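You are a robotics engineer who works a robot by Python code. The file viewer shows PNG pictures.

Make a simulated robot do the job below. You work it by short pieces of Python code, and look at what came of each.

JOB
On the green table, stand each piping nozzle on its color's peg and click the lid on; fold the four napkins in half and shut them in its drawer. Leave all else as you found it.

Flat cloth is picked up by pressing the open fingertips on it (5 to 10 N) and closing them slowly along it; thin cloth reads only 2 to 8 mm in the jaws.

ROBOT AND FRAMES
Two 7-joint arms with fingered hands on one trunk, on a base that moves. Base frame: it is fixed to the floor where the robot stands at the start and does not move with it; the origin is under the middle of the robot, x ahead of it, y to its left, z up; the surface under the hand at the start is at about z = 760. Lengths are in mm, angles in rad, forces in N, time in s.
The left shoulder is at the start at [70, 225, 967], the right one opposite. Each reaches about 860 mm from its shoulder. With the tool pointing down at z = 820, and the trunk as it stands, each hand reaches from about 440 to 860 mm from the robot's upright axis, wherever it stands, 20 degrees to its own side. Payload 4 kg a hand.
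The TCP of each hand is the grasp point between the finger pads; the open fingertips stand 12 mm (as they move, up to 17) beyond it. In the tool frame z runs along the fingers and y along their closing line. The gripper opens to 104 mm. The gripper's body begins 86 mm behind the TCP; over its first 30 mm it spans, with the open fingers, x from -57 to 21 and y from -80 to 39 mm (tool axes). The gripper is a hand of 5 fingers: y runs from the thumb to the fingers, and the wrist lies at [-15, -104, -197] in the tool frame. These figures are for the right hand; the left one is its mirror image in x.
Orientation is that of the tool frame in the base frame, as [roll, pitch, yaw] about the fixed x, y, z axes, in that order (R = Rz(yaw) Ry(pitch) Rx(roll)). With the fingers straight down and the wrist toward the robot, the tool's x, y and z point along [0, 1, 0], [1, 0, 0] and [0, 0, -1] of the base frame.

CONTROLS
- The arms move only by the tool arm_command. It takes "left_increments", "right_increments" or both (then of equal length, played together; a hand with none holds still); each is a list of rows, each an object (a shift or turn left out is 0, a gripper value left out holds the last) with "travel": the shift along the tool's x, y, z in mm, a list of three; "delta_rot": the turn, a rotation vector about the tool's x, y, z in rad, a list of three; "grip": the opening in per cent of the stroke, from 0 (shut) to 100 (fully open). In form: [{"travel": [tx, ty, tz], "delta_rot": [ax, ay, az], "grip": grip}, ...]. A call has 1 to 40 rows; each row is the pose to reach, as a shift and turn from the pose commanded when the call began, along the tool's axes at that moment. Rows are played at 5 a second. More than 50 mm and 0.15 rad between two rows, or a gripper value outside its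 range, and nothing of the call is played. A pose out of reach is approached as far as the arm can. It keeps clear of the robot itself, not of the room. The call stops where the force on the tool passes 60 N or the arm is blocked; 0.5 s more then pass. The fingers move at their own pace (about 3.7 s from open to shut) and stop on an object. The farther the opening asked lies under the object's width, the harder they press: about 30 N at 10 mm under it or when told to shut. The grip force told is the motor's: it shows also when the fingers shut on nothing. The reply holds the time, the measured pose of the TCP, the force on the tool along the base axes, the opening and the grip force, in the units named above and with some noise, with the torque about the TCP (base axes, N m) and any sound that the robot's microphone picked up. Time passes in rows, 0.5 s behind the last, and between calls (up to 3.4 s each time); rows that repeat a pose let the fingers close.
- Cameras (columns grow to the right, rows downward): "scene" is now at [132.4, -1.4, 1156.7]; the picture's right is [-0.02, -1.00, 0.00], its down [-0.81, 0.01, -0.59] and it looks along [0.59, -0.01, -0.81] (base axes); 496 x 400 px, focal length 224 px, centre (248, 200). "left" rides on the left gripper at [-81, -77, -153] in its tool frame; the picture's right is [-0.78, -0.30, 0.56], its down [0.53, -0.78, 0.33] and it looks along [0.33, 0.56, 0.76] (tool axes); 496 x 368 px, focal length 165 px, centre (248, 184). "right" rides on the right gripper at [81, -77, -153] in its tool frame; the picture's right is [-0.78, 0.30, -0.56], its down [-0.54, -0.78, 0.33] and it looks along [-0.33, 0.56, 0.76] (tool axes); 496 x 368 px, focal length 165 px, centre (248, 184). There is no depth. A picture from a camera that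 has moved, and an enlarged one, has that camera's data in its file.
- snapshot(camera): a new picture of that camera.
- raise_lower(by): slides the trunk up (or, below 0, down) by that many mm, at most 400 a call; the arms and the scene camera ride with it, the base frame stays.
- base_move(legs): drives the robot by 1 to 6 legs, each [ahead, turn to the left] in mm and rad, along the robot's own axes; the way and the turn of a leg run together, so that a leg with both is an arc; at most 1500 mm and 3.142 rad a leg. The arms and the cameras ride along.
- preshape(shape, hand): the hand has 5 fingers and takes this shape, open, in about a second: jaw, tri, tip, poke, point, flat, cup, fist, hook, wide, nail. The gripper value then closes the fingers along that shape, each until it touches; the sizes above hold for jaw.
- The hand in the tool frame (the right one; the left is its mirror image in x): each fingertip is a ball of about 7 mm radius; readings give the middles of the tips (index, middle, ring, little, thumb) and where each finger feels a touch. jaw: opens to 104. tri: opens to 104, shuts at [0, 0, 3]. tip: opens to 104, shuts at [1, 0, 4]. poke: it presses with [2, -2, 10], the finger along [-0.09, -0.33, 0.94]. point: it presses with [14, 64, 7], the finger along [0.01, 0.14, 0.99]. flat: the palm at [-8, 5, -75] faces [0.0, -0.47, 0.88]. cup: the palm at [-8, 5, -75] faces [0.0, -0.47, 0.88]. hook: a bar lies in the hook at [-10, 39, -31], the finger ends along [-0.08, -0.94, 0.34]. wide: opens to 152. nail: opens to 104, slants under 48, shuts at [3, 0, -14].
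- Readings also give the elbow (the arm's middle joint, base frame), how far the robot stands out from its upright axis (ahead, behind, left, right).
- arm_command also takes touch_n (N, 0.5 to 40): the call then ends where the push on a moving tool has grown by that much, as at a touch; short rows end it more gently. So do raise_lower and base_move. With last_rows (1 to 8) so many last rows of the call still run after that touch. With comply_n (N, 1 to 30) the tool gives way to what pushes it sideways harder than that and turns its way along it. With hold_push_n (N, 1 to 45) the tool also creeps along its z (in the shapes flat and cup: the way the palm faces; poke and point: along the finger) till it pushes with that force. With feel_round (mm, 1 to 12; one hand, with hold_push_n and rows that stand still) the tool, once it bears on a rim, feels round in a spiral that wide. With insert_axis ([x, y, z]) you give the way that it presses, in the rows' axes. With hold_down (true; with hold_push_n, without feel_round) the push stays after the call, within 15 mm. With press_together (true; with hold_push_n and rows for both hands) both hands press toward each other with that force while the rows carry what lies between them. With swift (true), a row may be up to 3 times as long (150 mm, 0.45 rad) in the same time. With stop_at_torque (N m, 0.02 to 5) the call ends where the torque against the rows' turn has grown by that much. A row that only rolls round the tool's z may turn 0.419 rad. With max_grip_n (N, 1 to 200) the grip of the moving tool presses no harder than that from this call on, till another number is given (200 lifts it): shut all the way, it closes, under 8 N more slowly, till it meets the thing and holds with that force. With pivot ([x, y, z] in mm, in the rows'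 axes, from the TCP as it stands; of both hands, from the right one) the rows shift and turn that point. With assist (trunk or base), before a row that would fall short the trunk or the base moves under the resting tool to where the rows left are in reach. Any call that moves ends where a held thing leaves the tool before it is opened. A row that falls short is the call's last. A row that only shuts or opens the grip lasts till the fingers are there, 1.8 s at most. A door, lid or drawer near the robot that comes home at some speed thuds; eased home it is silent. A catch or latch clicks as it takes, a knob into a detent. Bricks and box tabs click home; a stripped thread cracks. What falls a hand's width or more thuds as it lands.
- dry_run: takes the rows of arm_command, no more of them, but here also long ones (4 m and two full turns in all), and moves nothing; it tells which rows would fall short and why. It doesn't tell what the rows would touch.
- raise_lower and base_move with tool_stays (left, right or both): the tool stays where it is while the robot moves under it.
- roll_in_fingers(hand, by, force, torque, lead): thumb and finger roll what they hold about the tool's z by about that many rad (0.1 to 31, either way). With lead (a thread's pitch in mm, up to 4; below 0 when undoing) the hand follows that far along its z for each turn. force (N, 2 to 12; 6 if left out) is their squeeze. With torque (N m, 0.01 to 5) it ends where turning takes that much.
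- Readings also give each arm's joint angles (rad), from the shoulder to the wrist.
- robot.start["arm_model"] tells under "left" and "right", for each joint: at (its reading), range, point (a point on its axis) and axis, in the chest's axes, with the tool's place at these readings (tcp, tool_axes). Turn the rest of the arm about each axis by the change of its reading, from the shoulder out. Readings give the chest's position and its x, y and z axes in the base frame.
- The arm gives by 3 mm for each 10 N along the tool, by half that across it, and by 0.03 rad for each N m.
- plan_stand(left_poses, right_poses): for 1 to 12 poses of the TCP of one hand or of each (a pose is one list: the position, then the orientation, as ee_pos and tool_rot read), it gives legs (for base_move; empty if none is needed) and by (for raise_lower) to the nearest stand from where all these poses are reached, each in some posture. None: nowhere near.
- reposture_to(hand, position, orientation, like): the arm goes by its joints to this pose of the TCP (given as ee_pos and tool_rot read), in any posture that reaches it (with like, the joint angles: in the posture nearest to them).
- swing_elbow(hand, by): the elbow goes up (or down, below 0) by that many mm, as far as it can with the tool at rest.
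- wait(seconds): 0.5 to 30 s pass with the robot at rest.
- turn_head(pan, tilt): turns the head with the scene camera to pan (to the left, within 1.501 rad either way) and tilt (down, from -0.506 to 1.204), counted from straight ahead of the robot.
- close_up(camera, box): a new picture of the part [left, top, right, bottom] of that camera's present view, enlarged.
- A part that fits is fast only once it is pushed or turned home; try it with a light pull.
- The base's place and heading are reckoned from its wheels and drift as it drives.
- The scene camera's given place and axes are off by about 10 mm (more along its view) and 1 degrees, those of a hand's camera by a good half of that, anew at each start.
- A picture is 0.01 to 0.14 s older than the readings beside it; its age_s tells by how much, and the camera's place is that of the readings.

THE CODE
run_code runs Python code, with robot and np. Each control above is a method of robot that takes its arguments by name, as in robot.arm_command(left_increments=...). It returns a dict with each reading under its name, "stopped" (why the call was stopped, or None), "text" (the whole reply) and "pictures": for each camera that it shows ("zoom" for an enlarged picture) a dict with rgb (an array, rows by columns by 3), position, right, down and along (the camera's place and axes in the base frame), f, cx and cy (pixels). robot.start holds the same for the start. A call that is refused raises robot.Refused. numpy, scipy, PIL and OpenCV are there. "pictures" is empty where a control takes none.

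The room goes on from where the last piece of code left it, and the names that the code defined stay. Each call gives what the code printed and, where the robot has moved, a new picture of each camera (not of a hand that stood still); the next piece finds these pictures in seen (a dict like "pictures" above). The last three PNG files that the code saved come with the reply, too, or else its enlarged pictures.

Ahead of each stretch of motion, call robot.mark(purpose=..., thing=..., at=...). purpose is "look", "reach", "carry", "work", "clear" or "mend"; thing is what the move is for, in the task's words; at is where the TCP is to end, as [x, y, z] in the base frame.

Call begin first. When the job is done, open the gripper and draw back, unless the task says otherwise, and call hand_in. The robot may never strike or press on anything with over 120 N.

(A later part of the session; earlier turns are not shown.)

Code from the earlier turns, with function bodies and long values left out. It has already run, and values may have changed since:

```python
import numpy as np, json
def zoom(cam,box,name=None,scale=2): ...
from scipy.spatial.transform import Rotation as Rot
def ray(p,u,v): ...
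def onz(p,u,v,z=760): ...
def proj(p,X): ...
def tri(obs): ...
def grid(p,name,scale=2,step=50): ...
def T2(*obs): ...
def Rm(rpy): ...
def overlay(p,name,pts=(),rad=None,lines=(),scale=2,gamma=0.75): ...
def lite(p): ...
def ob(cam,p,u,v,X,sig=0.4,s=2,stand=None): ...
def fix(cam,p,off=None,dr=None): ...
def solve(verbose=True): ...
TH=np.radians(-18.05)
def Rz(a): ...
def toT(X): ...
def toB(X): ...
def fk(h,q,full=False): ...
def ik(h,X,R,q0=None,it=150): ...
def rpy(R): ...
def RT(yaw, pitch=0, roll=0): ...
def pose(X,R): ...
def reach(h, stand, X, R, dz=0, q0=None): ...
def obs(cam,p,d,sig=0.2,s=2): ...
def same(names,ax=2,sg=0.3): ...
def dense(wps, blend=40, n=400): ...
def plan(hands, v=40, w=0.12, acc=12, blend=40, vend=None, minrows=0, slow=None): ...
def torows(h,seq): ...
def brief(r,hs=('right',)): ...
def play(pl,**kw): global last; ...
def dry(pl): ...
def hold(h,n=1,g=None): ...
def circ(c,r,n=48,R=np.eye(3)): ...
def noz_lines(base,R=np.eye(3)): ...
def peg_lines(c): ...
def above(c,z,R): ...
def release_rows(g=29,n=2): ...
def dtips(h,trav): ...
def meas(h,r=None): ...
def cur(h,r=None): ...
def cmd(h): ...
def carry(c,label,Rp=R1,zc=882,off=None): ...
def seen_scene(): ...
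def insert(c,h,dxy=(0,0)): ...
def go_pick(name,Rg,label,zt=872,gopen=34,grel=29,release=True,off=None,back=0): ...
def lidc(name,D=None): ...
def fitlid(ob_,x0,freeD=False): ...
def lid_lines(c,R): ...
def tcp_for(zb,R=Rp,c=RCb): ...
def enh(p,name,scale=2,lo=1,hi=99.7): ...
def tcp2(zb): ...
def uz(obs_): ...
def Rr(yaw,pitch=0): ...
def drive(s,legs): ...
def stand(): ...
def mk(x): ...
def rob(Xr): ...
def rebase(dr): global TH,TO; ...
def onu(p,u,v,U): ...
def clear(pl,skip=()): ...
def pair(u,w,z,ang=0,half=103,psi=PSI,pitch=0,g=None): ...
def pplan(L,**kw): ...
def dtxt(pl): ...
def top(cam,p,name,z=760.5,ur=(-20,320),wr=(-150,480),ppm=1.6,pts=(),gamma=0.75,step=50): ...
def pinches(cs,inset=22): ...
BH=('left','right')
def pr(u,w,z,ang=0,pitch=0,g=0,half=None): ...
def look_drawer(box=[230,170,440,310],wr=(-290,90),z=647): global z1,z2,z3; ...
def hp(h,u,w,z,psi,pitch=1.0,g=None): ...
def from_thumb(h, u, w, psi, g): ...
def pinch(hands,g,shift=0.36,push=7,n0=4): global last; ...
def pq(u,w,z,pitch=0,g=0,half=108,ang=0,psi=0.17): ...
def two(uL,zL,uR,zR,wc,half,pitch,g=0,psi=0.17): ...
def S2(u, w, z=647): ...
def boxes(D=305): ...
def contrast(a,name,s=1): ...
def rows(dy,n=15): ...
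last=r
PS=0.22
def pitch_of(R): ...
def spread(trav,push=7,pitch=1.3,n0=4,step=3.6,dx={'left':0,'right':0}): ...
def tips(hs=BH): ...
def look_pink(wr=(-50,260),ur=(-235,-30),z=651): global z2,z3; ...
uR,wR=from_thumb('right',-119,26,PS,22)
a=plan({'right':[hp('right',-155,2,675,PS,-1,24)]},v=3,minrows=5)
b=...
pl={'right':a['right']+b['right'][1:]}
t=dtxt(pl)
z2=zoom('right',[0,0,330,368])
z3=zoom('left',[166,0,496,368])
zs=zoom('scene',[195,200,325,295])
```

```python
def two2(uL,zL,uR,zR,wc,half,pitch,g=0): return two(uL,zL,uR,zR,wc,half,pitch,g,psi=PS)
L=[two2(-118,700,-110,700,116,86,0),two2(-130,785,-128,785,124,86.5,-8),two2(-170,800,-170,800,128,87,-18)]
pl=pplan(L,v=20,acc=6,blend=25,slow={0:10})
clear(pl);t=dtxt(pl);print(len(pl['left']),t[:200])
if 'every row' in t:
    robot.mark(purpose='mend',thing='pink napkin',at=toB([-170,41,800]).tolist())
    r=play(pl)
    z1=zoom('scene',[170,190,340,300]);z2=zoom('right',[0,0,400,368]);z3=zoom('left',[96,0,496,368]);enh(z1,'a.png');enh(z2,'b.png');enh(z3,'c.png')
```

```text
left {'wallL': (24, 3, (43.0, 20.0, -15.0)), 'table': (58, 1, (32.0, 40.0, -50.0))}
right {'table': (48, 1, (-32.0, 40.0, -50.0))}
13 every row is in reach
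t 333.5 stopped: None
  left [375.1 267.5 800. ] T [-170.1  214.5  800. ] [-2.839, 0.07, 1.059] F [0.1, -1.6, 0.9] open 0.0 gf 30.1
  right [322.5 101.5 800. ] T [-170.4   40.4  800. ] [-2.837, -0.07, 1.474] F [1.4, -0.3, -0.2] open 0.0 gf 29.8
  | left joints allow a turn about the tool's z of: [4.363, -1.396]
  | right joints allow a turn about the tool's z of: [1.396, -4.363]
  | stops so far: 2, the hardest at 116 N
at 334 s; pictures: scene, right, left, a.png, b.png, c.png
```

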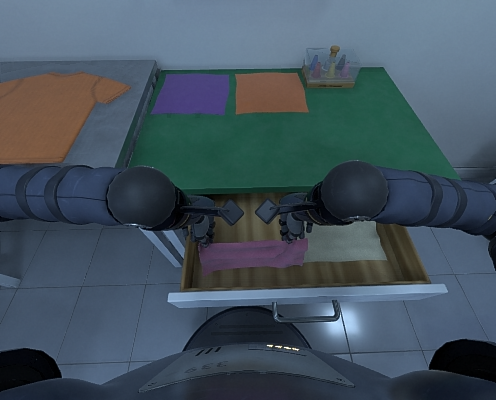

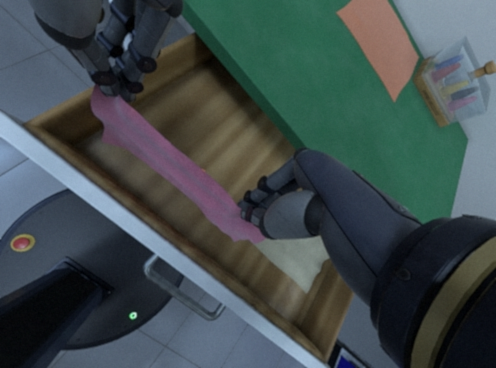

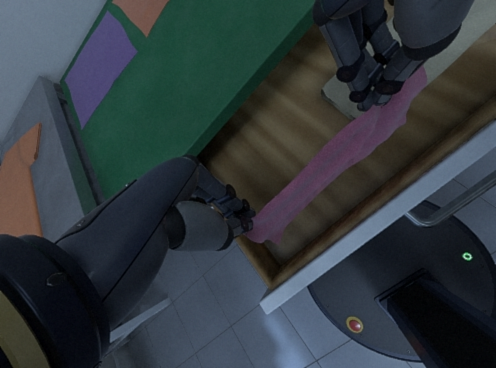

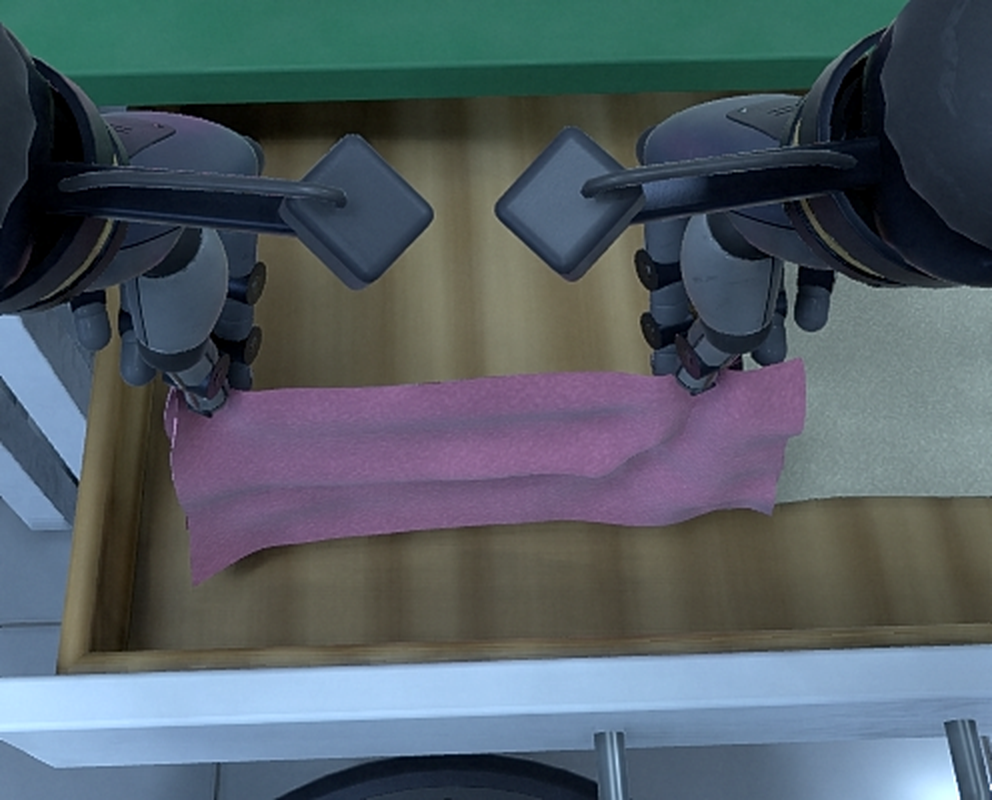

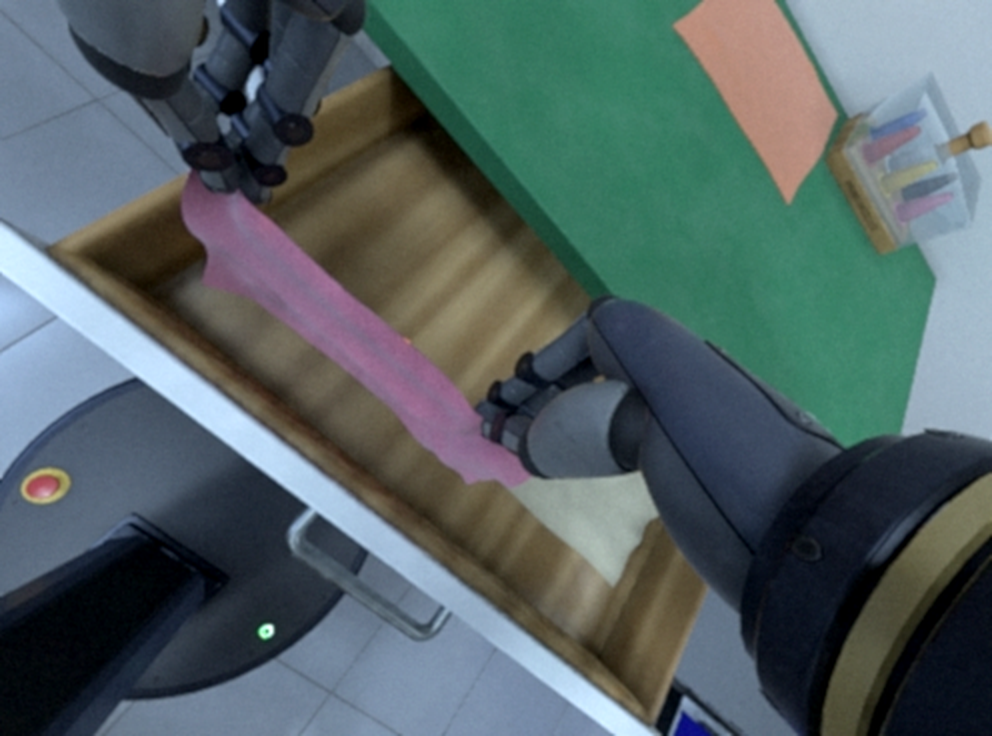

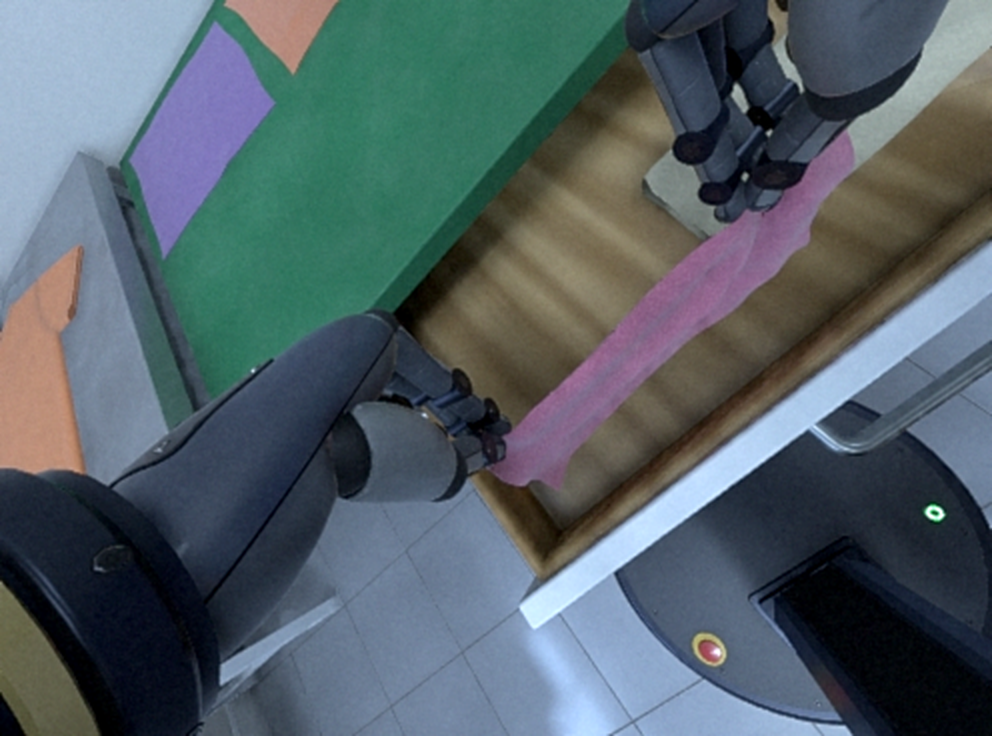

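```python
L=[two2(-167,770,-167,770,129,87,-15),two2(-122,731,-122,731,129,87,-7),two2(-86,692,-86,692,129,87,-2),two2(-72,672,-72,672,129,87,-1)]
pl=pplan(L,v=16,acc=6,blend=20)
clear(pl);t=dtxt(pl);print(len(pl['left']),t[:200])
if 'every row' in t:
    robot.mark(purpose='carry',thing='pink napkin',at=toB([-72,42,672]).tolist())
    r=play(pl)
    look_drawer(box=[160,170,370,310],wr=(-70,290))
```

```text
left {'wallL': (10, 9, (43.0, 20.0, -15.0)), 'table': (15, 12, (32.0, 40.0, -50.0))}
right {'table': (15, 12, (-32.0, 40.0, -50.0))}
13 every row is in reach
t 337.8 stopped: None
  left [469.3 239.1 671.9] T [-71.7 215.7 671.9] [-3.121, 0.0, 1.042] F [0.0, -1.5, 0.7] open 0.0 gf 30.1
  right [417.   72.9 672. ] T [-71.7  41.5 672. ] [-3.121, -0.002, 1.485] F [-0.8, 0.1, 1.1] open 0.0 gf 29.5
  | left joints allow a turn about the tool's z of: [1.047, -0.873]
  | right joints allow a turn about the tool's z of: [0.873, -4.189]
  | stops so far: 2, the hardest at 116 N
at 338 s; pictures: scene, right, left, a.png, b.png, c.png
```

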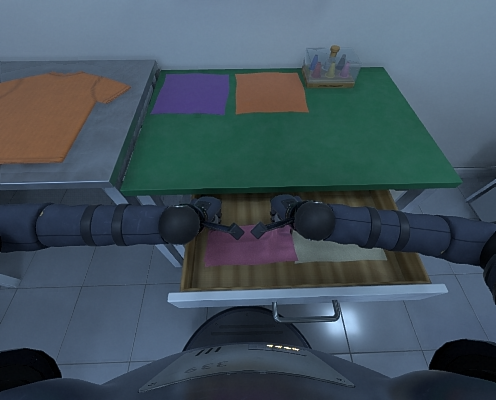

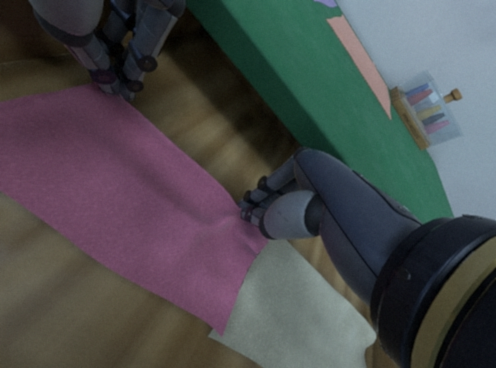

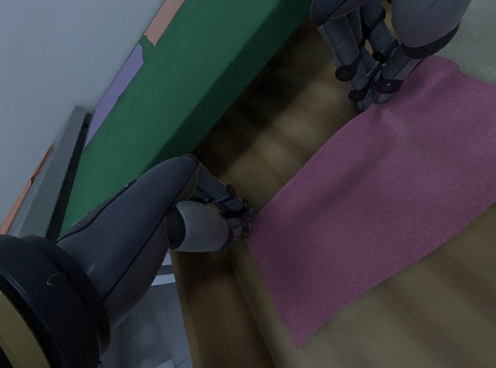

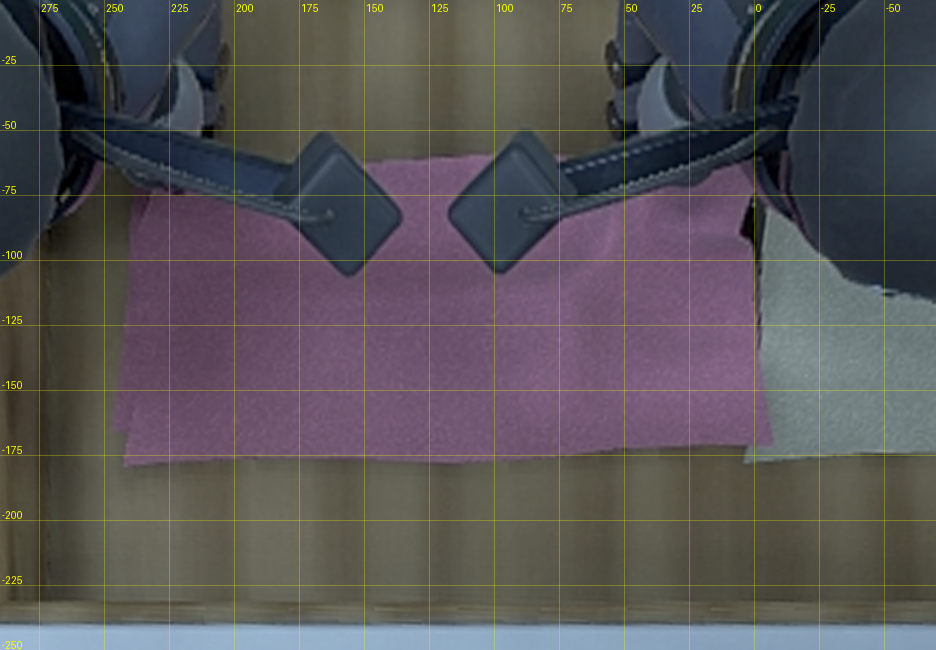

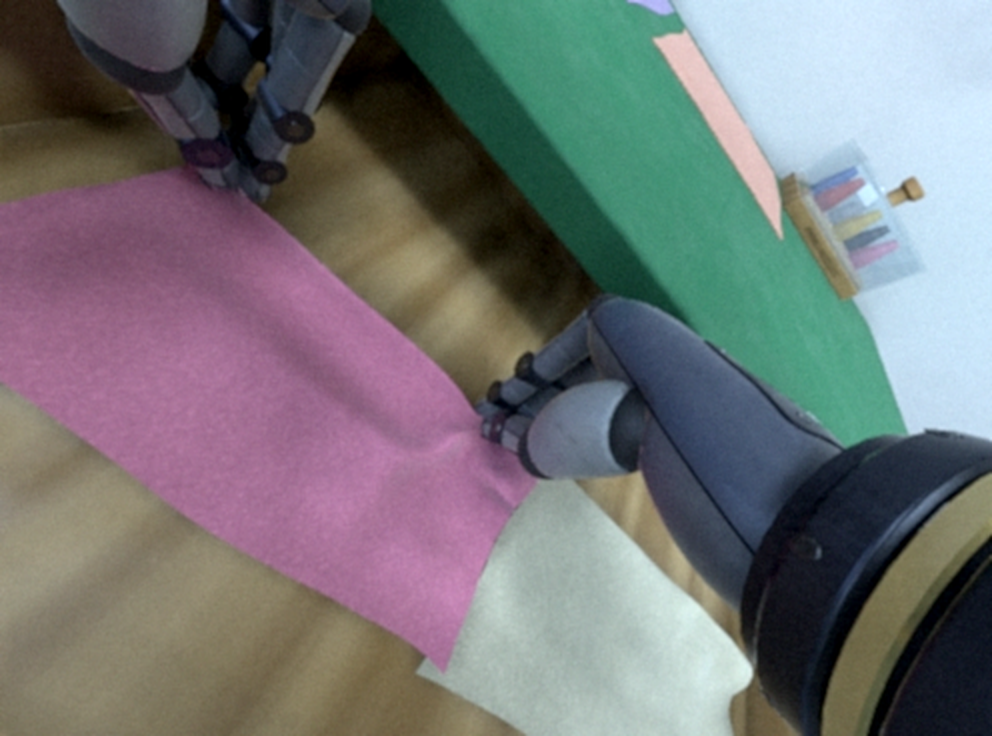

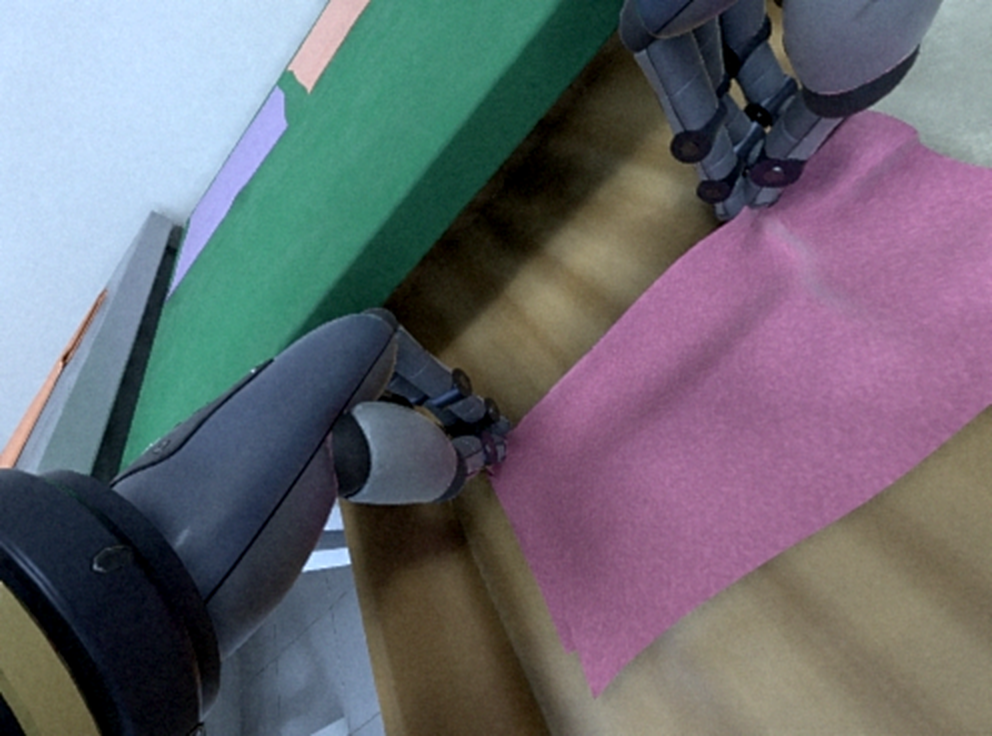

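```python
a=pplan([two2(-73,674,-73,674,129,87,-1,26)],v=3,minrows=5)
b=pplan([two2(-73,674,-73,674,129,87,-1,26),two2(-82,700,-82,700,127,88,0,26),two2(-94,760,-94,760,120,92,0,45)],v=20,acc=8,blend=15,vend=8)
pl={h:a[h]+b[h][1:] for h in BH}
print(len(pl['left']));clear(pl)
robot.mark(purpose='clear',thing='pink napkin',at=toB([-94,28,760]).tolist())
r=play(pl)
z2=zoom('right',[0,0,400,368]);z3=zoom('left',[96,0,496,368])
kw=dict(z=651,ur=(-200,-20),wr=(-50,270),ppm=3,step=25)
_=top('right',z2,'a.png',**kw);_=top('left',z3,'b.png',**kw)
zs=zoom('scene',[130,55,330,135]);_=top('scene',zs,'c.png',z=760.5,ur=(260,600),wr=(-140,500),ppm=1.55,step=25)
```

```text
10
left {'wallL': (10, 0, (43.0, 20.0, -15.0)), 'table': (15, 4, (32.0, 40.0, -50.0))}
right {'table': (15, 4, (-32.0, 40.0, -50.0))}
t 341.0 stopped: None
  left [446.7 242.9 759.2] T [-94.4 212.6 759.2] [-3.14, -0.003, 1.044] F [-0.2, -0.2, -0.5] open 44.7 gf 0.0
  right [391.2  66.9 760. ] T [-94.5  28.  760. ] [-3.14, 0.002, 1.485] F [1.4, 0.2, -0.3] open 44.7 gf 0.0
  | left joints allow a turn about the tool's z of: [4.363, -1.396]
  | right joints allow a turn about the tool's z of: [0.524, -4.363]
  | stops so far: 2, the hardest at 116 N
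at 341 s; pictures: scene, right, left, a.png, b.png, c.png
```

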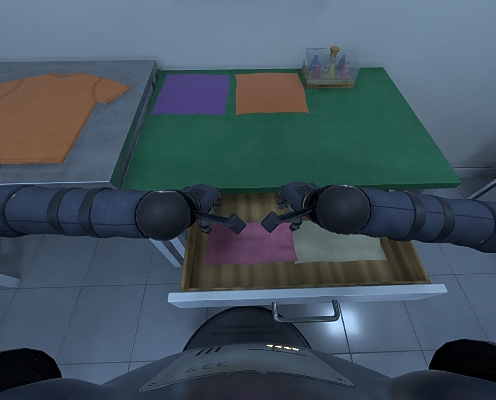

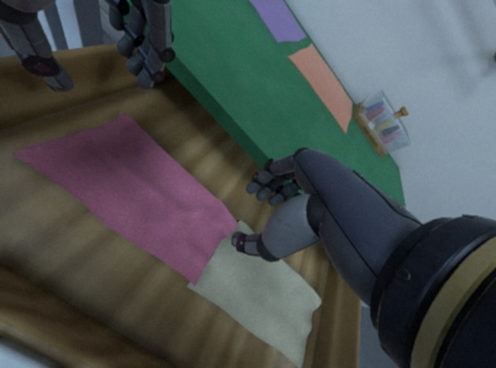

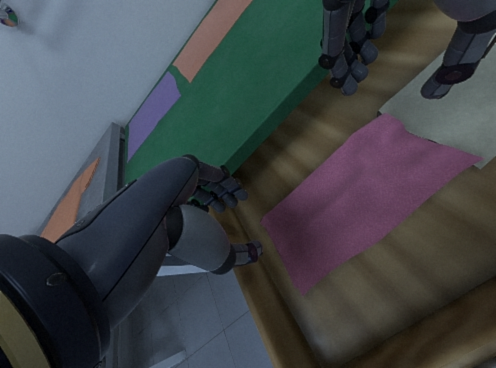

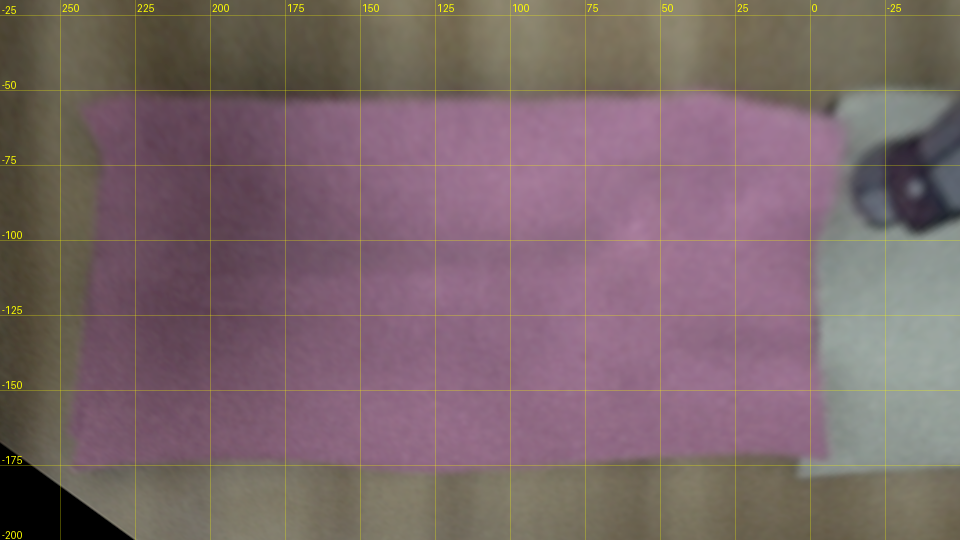

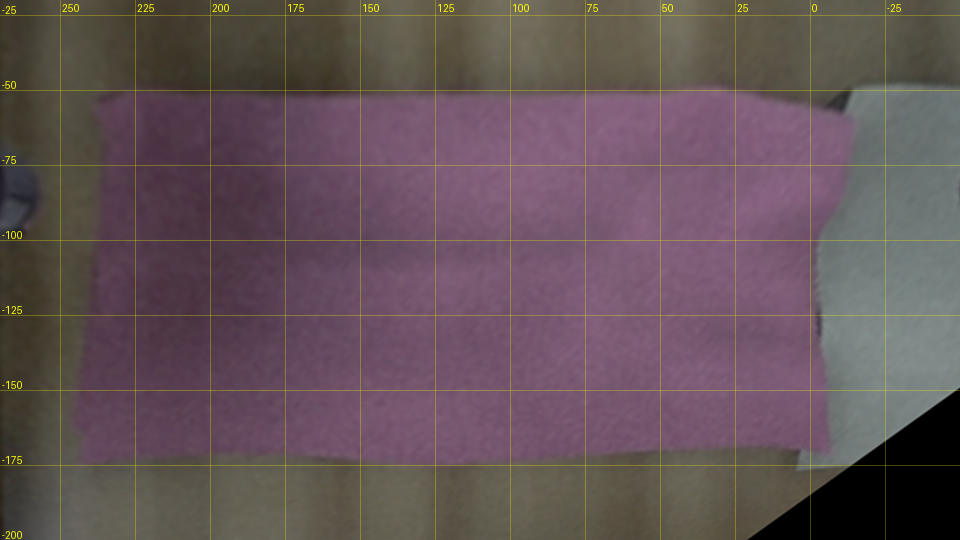

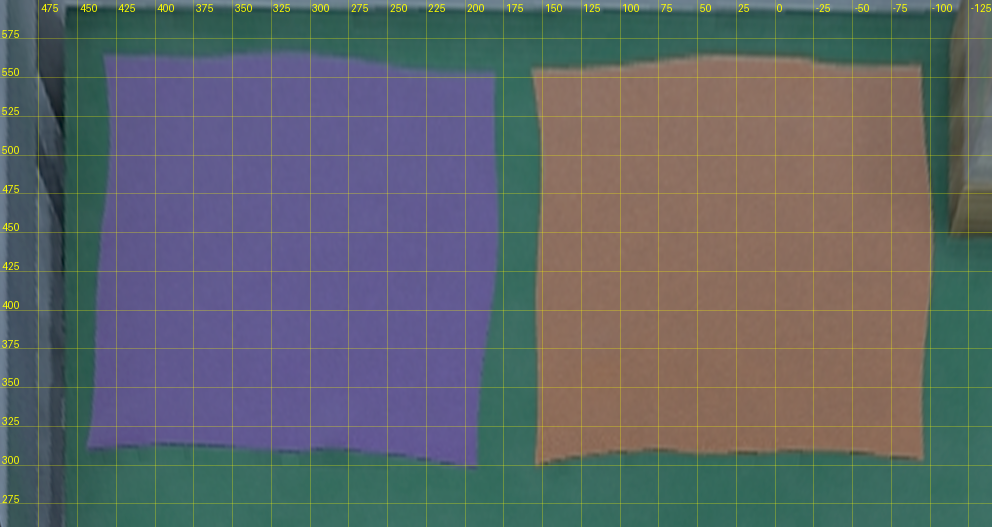

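```python
print(stand(), last['stands out'], last['trunk travel left (down, up)'])
def test(poses):
    pl=plan({h:[hp(h,-60,p[1]*0.3+(150 if h=='left' else -20),850,0.2,0,50),hp(h,p[0]-20,p[1],820,p[2],1,50),hp(h,p[0],p[1],772,p[2],1,50)] for h,p in poses.items()},v=45,acc=20)
    print(poses,'\n   ',dtxt(pl)[:520])
test({'left':(349,128,.22),'right':(349,-66,.22)})
test({'left':(355,410,.22),'right':(346,222,.22)})
def ps(poses):
    kw={h+'_poses':[list(map(float,np.r_[hp(h,p[0],p[1],772,p[2],1)[0],Rot.from_matrix(hp(h,p[0],p[1],772,p[2],1)[1]).as_euler('xyz')]))] for h,p in poses.items()}
    print(robot.plan_stand(**kw)['text'])
ps({'left':(349,128,.22),'right':(349,-66,.22)});ps({'left':(355,410,.22),'right':(346,222,.22)})
```

```text
[-486.6  137.    -0. ] [460.0, 270.0, 490.0, 520.0] [-562.0, 378.0]
{'left': (349, 128, 0.22), 'right': (349, -66, 0.22)} 
    left hand would fall short: row 13, 14, 15 (row 13: the arm is stretched; short by 36.0 mm and 0.0 rad; no clear posture reaches the last pose from here; it does with the base 100.0 mm ahead and 0.0 to the left and the trunk moved by -150.0; with assist the robot looks for a place from which the rows are in reach) / right hand would fall short: row 13, 14, 15 (row 13: the arm is stretched; short by 12.0 mm and 0.0 rad; no clear posture reaches the last pose from here; it does with the base 100.0 mm ahead and 0.0 to
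{'left': (355, 410, 0.22), 'right': (346, 222, 0.22)} 
    left hand would fall short: row 13, 14, 15 (row 13: the arm is stretched; short by 15.0 mm and 0.0 rad; no clear posture reaches the last pose from here; it does with the base 100.0 mm ahead and 0.0 to the left; with assist the robot looks for a place from which the rows are in reach) / right hand would fall short: row 12, 13, 14, 15 (row 12: the arm is stretched; short by 19.0 mm and 0.0 rad; no clear posture reaches the last pose from here; it does with the base 200.0 mm ahead and 0.0 to the left; with assist the
legs: [[0.0, 0.321], [237.2, 0.0], [0.0, -0.321]]
by: -100.0
legs: [[0.0, 0.321], [237.2, 0.0], [0.0, -0.321]]
by: 0.0
at 341 s; pictures: scene
```

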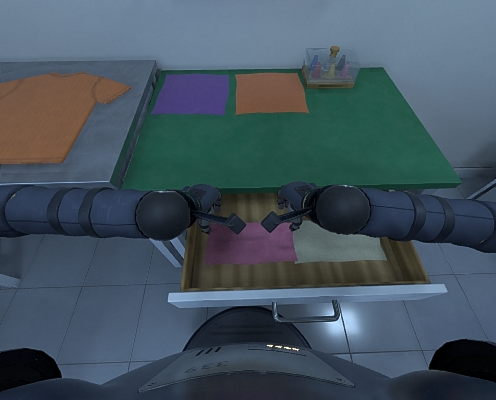

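```python
def vtest(name,L,du):
    LL=[{h:(a[h][0]-Rz(TH)@[du,0,0],a[h][1],a[h][2]) for h in BH} for a in L]
    pl=pplan(LL,v=45,acc=25,blend=10);print(name,du,len(pl['left']),dtxt(pl)[:330])
def far(uL,wL,uR,wR,z,pL=.22,pR=.22,pitch=1,g=72): return {'left':hp('left',uL,wL,z,pL,pitch,g),'right':hp('right',uR,wR,z,pR,pitch,g)}
for du in (60,):
    s=two2(20,850,20,850,120,92,0,50)
    vtest('purple',[s,far(366,409,357,226,820),far(366,409,357,226,772)],du)
    vtest('orange',[s,far(360,124,360,-62,820,.26,.2),far(360,124,360,-62,772,.26,.2)],du)
    for wc in (127,-120):
        vtest('lay %d'%wc,[two2(60,900,60,900,wc,88,-10),two2(-70,880,-70,880,wc,88,-30),two2(-168,815,-168,815,wc,88,-42),two2(-166,785,-166,785,wc,88,-38),two2(-122,745,-122,745,wc,88,-22),two2(-88,706,-88,706,wc,88,-6),two2(-74,686,-74,686,wc,88,-1)],du)
    vtest('hang',[s,two2(45,965,45,965,160,92,-10),two2(175,830,175,830,160,92,0)],du)
```

```text
purple 60 14 right hand would fall short: row 12, 13, 14 (row 12: the arm is stretched; short by 30.0 mm and 0.0 rad; no clear posture reaches the last pose from here; it does with the base 100.0 mm ahead and 0.0 to the left; with assist the robot looks for a place from which the rows are in reach)
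orange 60 13 left hand would fall short: row 12, 13 (row 12: the arm is stretched; short by 23.0 mm and 0.0 rad; no clear posture reaches the last pose from here; it does with the base 100.0 mm ahead and 0.0 to the left; it does with the tool turned by [-0.279, -0.436, 0.0] rad about the base axes; with assist the robot looks for a place fro
lay 127 60 17 every row is in reach
lay -120 60 20 every row is in reach
hang 60 11 every row is in reach
at 341 s; pictures: scene
```

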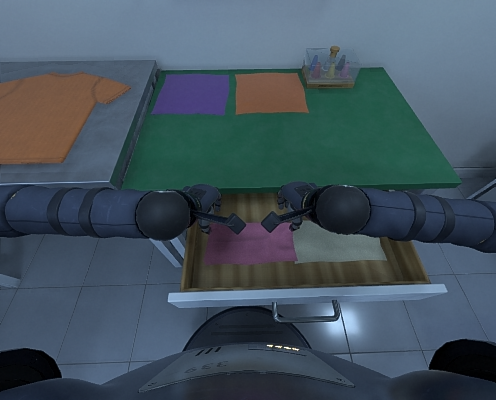

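```python
S0=stand()
def virt(a,du,dw,dh,dz):
    # pose as seen from a robot displaced by (du,dw,dh) with the trunk moved by dz
    c=toB([S0[0],S0[1],0]);out={}
    for h,(p,R,g) in a.items():
        q=Rz(-dh)@(p-(c+Rz(TH)@[du,dw,0]))+c-[0,0,dz];out[h]=(q,Rz(-dh)@R,g)
    return out
def ok(L,*v):
    s=two2(20,850,20,850,137,92,0,50)
    pl=pplan([s]+[virt(a,*v) for a in L],v=48,acc=48,blend=10)
    return dtxt(pl).startswith('every row')
def need(L,dw,dh,dz):
    lo,hi=0,200
    for i in range(6):
        m=(lo+hi)/2
        if ok(L,m,dw,dh,dz): hi=m
        else: lo=m
    return round(hi)
PU=[far(366,409,357,226,800),far(366,409,357,226,771)];OR=[far(360,124,360,-62,800,.26,.2),far(360,124,360,-62,771,.26,.2)]
for dz in (0,-100):
    print('dz',dz,'purple',[(dh,need(PU,0,dh,dz)) for dh in (0,0.1,0.2)],'orange',[(dh,need(OR,0,dh,dz)) for dh in (0,-0.06,-0.12)])
```

```text
dz 0 purple [(0, 106), (0.1, 78), (0.2, 94)] orange [(0, 69), (-0.06, 56), (-0.12, 69)]
dz -100 purple [(0, 97), (0.1, 69), (0.2, 88)] orange [(0, 62), (-0.06, 50), (-0.12, 62)]
at 341 s; pictures: scene
```

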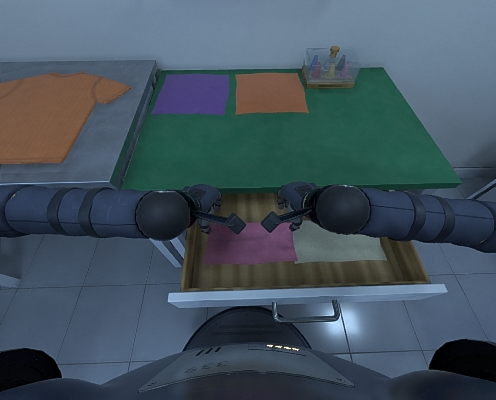

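```python
G=72
def farT(tL,tR,z,pL,pR,pitch=1.2,g=G,du=0):
    uL,wL=from_thumb('left',*tL,pL,g);uR,wR=from_thumb('right',*tR,pR,g)
    return {'left':hp('left',uL+du,wL,z,pL,pitch,g),'right':hp('right',uR+du,wR,z,pR,pitch,g)}
PU=lambda z,du=0:farT((323,417),(311,216),z,.17,.3,du=du)
OR=lambda z,du=0:farT((313,133),(315,-72),z,.22,.2,du=du)
print(need([PU(800),PU(771)],0,0,0),need([OR(800),OR(771)],0,0,0))
for wc in (235,-25):
    print(wc,ok([two2(150,940,150,940,wc,90,-10),two2(35,965,35,965,wc,90,-25),two2(165,830,165,830,wc,90,0),two2(80,785,80,785,wc,90,0)],112,0,0,0))
DU=112
L=[two2(-92,805,-92,805,128,92,0,G),two2(20,840,20,840,215,91,0,G),PU(825,-DU-20)]
pl=pplan(L,v=42,acc=12,blend=45);clear(pl);t=dtxt(pl);print(len(pl['left']),t[:200])
if 'every row' in t:
    robot.mark(purpose='reach',thing='purple napkin',at=PU(772)['right'][0].tolist())
    r=play(pl)
    r=robot.base_move(legs=[[DU,0]]);last=r;brief(r,BH);print(stand())
    zs=zoom('scene',[60,30,480,240]);_=top('scene',zs,'a.png',z=760.5,ur=(-30,610),wr=(-480,500),ppm=1.0,step=50)
    z2=zoom('right',[0,0,400,368]);z3=zoom('left',[96,0,496,368])
    kw=dict(z=760.5,ur=(270,590),wr=(130,480),ppm=2.4,step=25)
    _=top('right',z2,'b.png',**kw);_=top('left',z3,'c.png',**kw)
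```

```text
103 66
235 True
-25 True
left {'table': (50, 0, (10.0, 43.0, -32.0)), 'nb': (34, 13, (43.0, 20.0, -15.0))}
right {'table': (50, 0, (-10.0, 43.0, -32.0))}
14 every row is in reach
t 344.3 stopped: None
  left [821.1 331.1 824.2] T [236.2 409.2 824.2] [3.121, 0.003, 1.089] F [-0.4, -0.6, 0.2] open 77.4 gf 0.0
  right [753.7 164.3 825.9] T [222.  229.8 825.9] [3.124, 0.002, 1.566] F [-1.5, -0.4, 0.0] open 76.2 gf 0.1
  | left joints allow a turn about the tool's z of: [0.873, -1.745]
  | right joints allow a turn about the tool's z of: [0.524, -0.698]
  | stops so far: 2, the hardest at 116 N
t 345.8 stopped: None
  left [929.1 294.8 823.1] T [350.1 407.  823.1] [3.121, 0.002, 1.089] F [-0.2, -1.0, 0.0] open 77.4 gf 0.0
  right [862.  127.7 824.2] T [336.3 227.4 824.2] [3.124, 0.002, 1.566] F [0.3, 0.3, 0.4] open 76.2 gf 0.1
  | stops so far: 2, the hardest at 116 N
[-372.3  136.    -0. ]
at 346 s; pictures: scene, right, left, a.png, b.png, c.png
```

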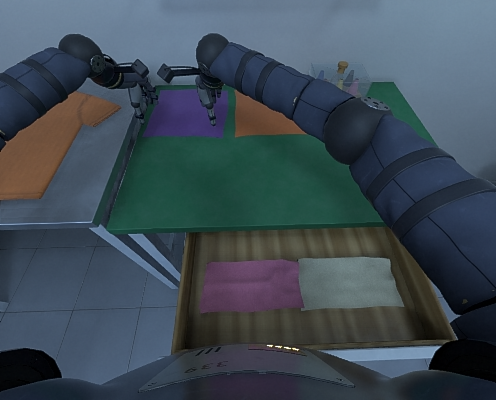

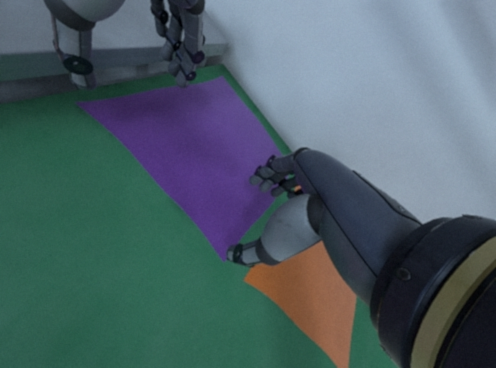

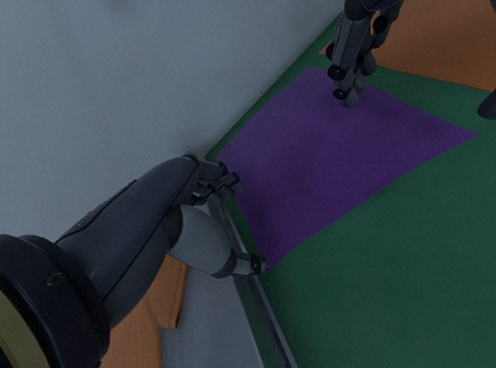

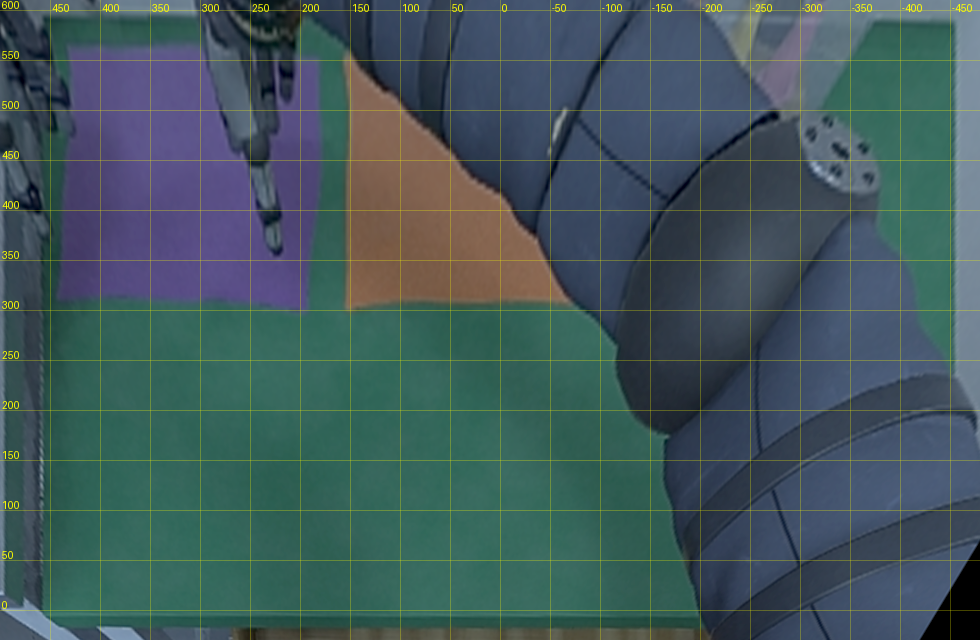

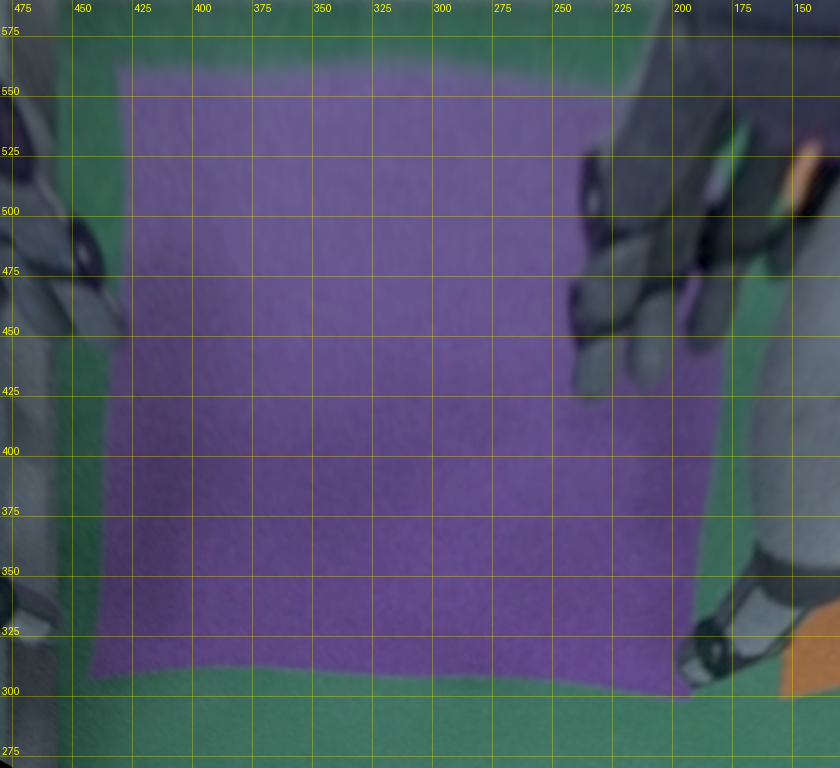

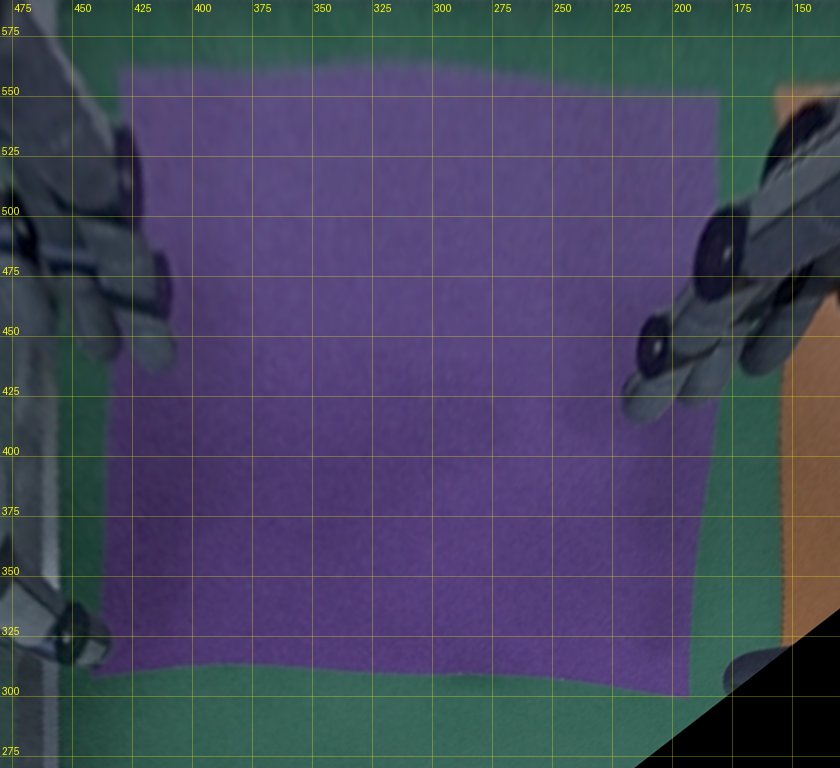

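```python
PU=lambda z,du=0:farT((323,414),(313,216),z,.17,.3,du=du)
pl=pplan([PU(798,-2),PU(775.5)],v=16,acc=6,blend=15,slow={1:9});clear(pl);t=dtxt(pl);print(len(pl['left']),t[:200])
def gather(g1,push=8,n0=6,dy=0.):
    global last
    g0=max(last[h+'_opening'] for h in BH)/1.04;n=int(np.ceil((g0-g1)/5.0))
    rows=[{'travel':[0,0,0]}]*n0+[{'travel':[0,dy*(i+1)/n,0],'grip':float(g1)} for i in range(n)]
    r=robot.arm_command(left_increments=rows,right_increments=rows,hold_push_n=push,max_grip_n=14);last=r;brief(r,BH);tips();return r
def look_t(ur,wr,ppm=2.4):
    global z2,z3,zs
    z2=zoom('right',[0,0,330,300]);z3=zoom('left',[166,0,496,300]);enh(z2,'b.png');enh(z3,'c.png')
    _=top('left',z3,'a.png',z=760.5,ur=ur,wr=wr,ppm=ppm,step=25)
if 'every row' in t:
    robot.mark(purpose='reach',thing='purple napkin',at=PU(772)['right'][0].tolist())
    r=play(pl)
    r=gather(50)
    look_t((270,590),(130,480))
```

```text
left {'table': (6, 6, (-0.0, 22.0, 3.0)), 'nb': (12, 6, (43.0, 20.0, -15.0))}
right {'table': (6, 6, (0.0, 22.0, 3.0))}
7 every row is in reach
t 347.6 stopped: None
  left [945.4 288.9 775.5] T [367.4 406.2 775.5] [3.121, 0.003, 1.098] F [-0.2, 0.1, 1.2] open 77.4 gf 0.1
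  right [881.5 123.7 774.7] T [356.1 229.5 774.7] [3.122, 0.002, 1.566] F [0.3, 0.0, 1.7] open 76.2 gf 0.1
  | left joints allow a turn about the tool's z of: [0.698, -1.571]
  | right joints allow a turn about the tool's z of: [0.175, -0.175]
  | stops so far: 2, the hardest at 116 N
t 349.7 stopped: stopped in row 7 (left hand): the held thing left the tool; the commanded pose is now the measured one
  left [945.9 288.2 772.4] T [368.1 405.7 772.4] [3.128, 0.002, 1.1] F [0.4, -1.0, 2.4] open 62.1 gf 10.7
  right [880.3 122.5 772.4] T [355.3 228.  772.4] [3.129, 0.002, 1.565] F [-1.9, -0.3, 3.7] open 62.1 gf 11.4
  | left_mean force: [-0.73, -0.37, 4.4]
  | right_mean force: [0.8, -0.2, 5.33]
  | left joints allow a turn about the tool's z of: [0.698, -1.396]
  | right joints allow a turn about the tool's z of: [0.175, -0.175]
  | stops so far: 2, the hardest at 116 N
  | stopped in row 7 (left hand): the held thing left the tool; the commanded pose is now the measured one
left [[401.0, 394.0, 769.0], [406.0, 411.0, 770.0], [406.0, 427.0, 772.0], [410.0, 441.0, 785.0], [327.0, 412.0, 769.0]]
right [[389.0, 244.0, 768.0], [393.0, 228.0, 770.0], [396.0, 211.0, 772.0], [402.0, 197.0, 785.0], [315.0, 215.0, 768.0]]
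at 350 s; pictures: scene, right, left, b.png, c.png, a.png
```

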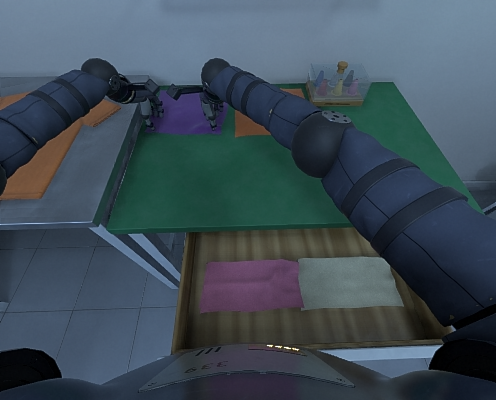

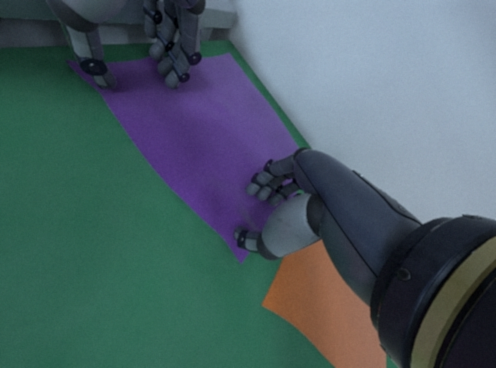

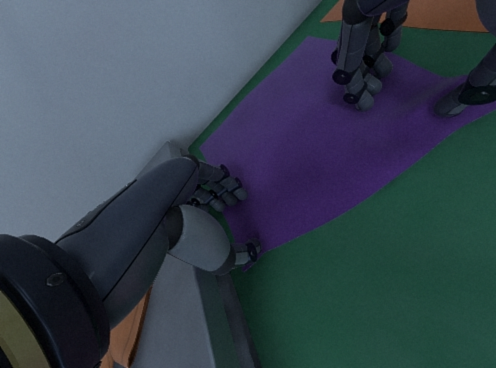

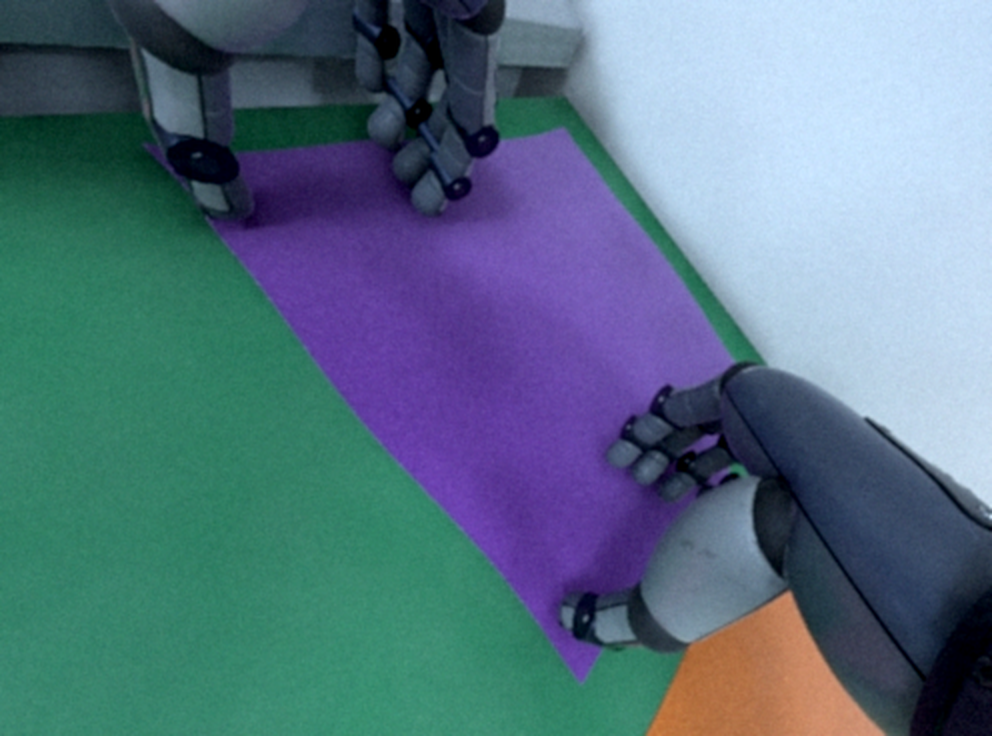

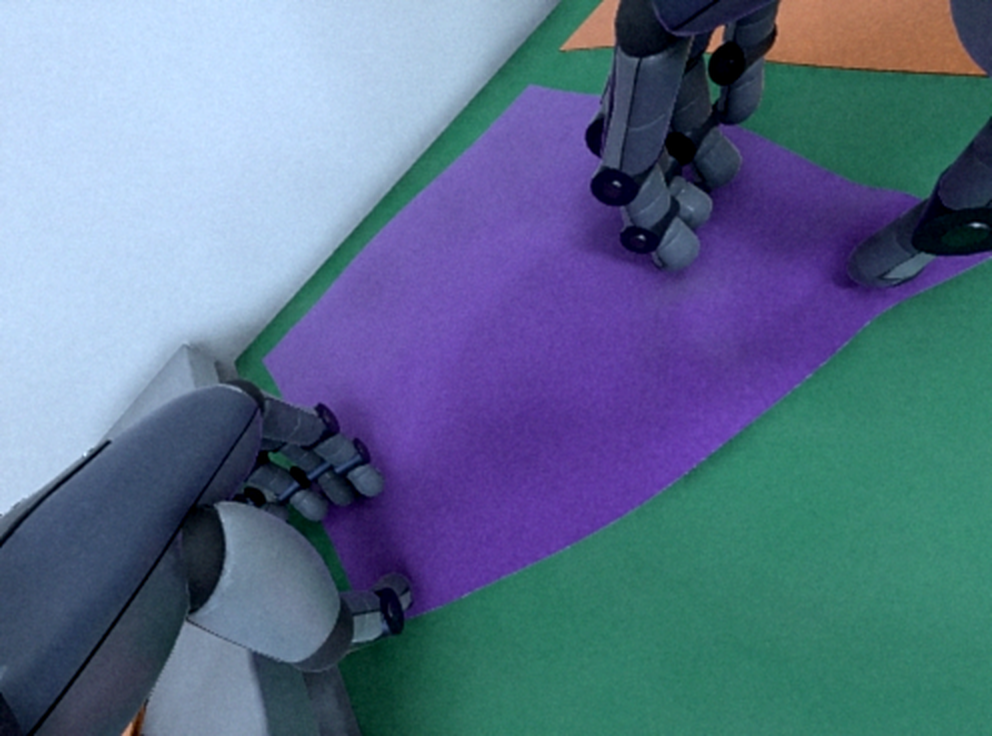

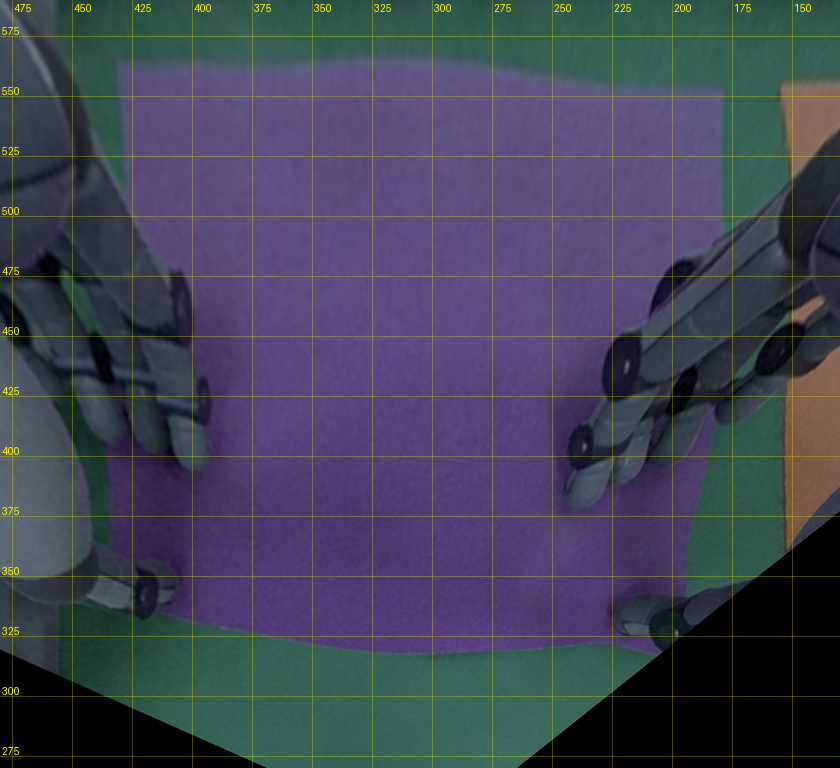

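```python
za=zoom('left',[330,30,496,154]);enh(za,'a.png');zc=zoom('right',[50,20,216,144]);enh(zc,'c.png')
zs=zoom('scene',[130,80,250,150]);enh(zs,'b.png')
```

```text
at 351 s; pictures: a.png, c.png, b.png
```

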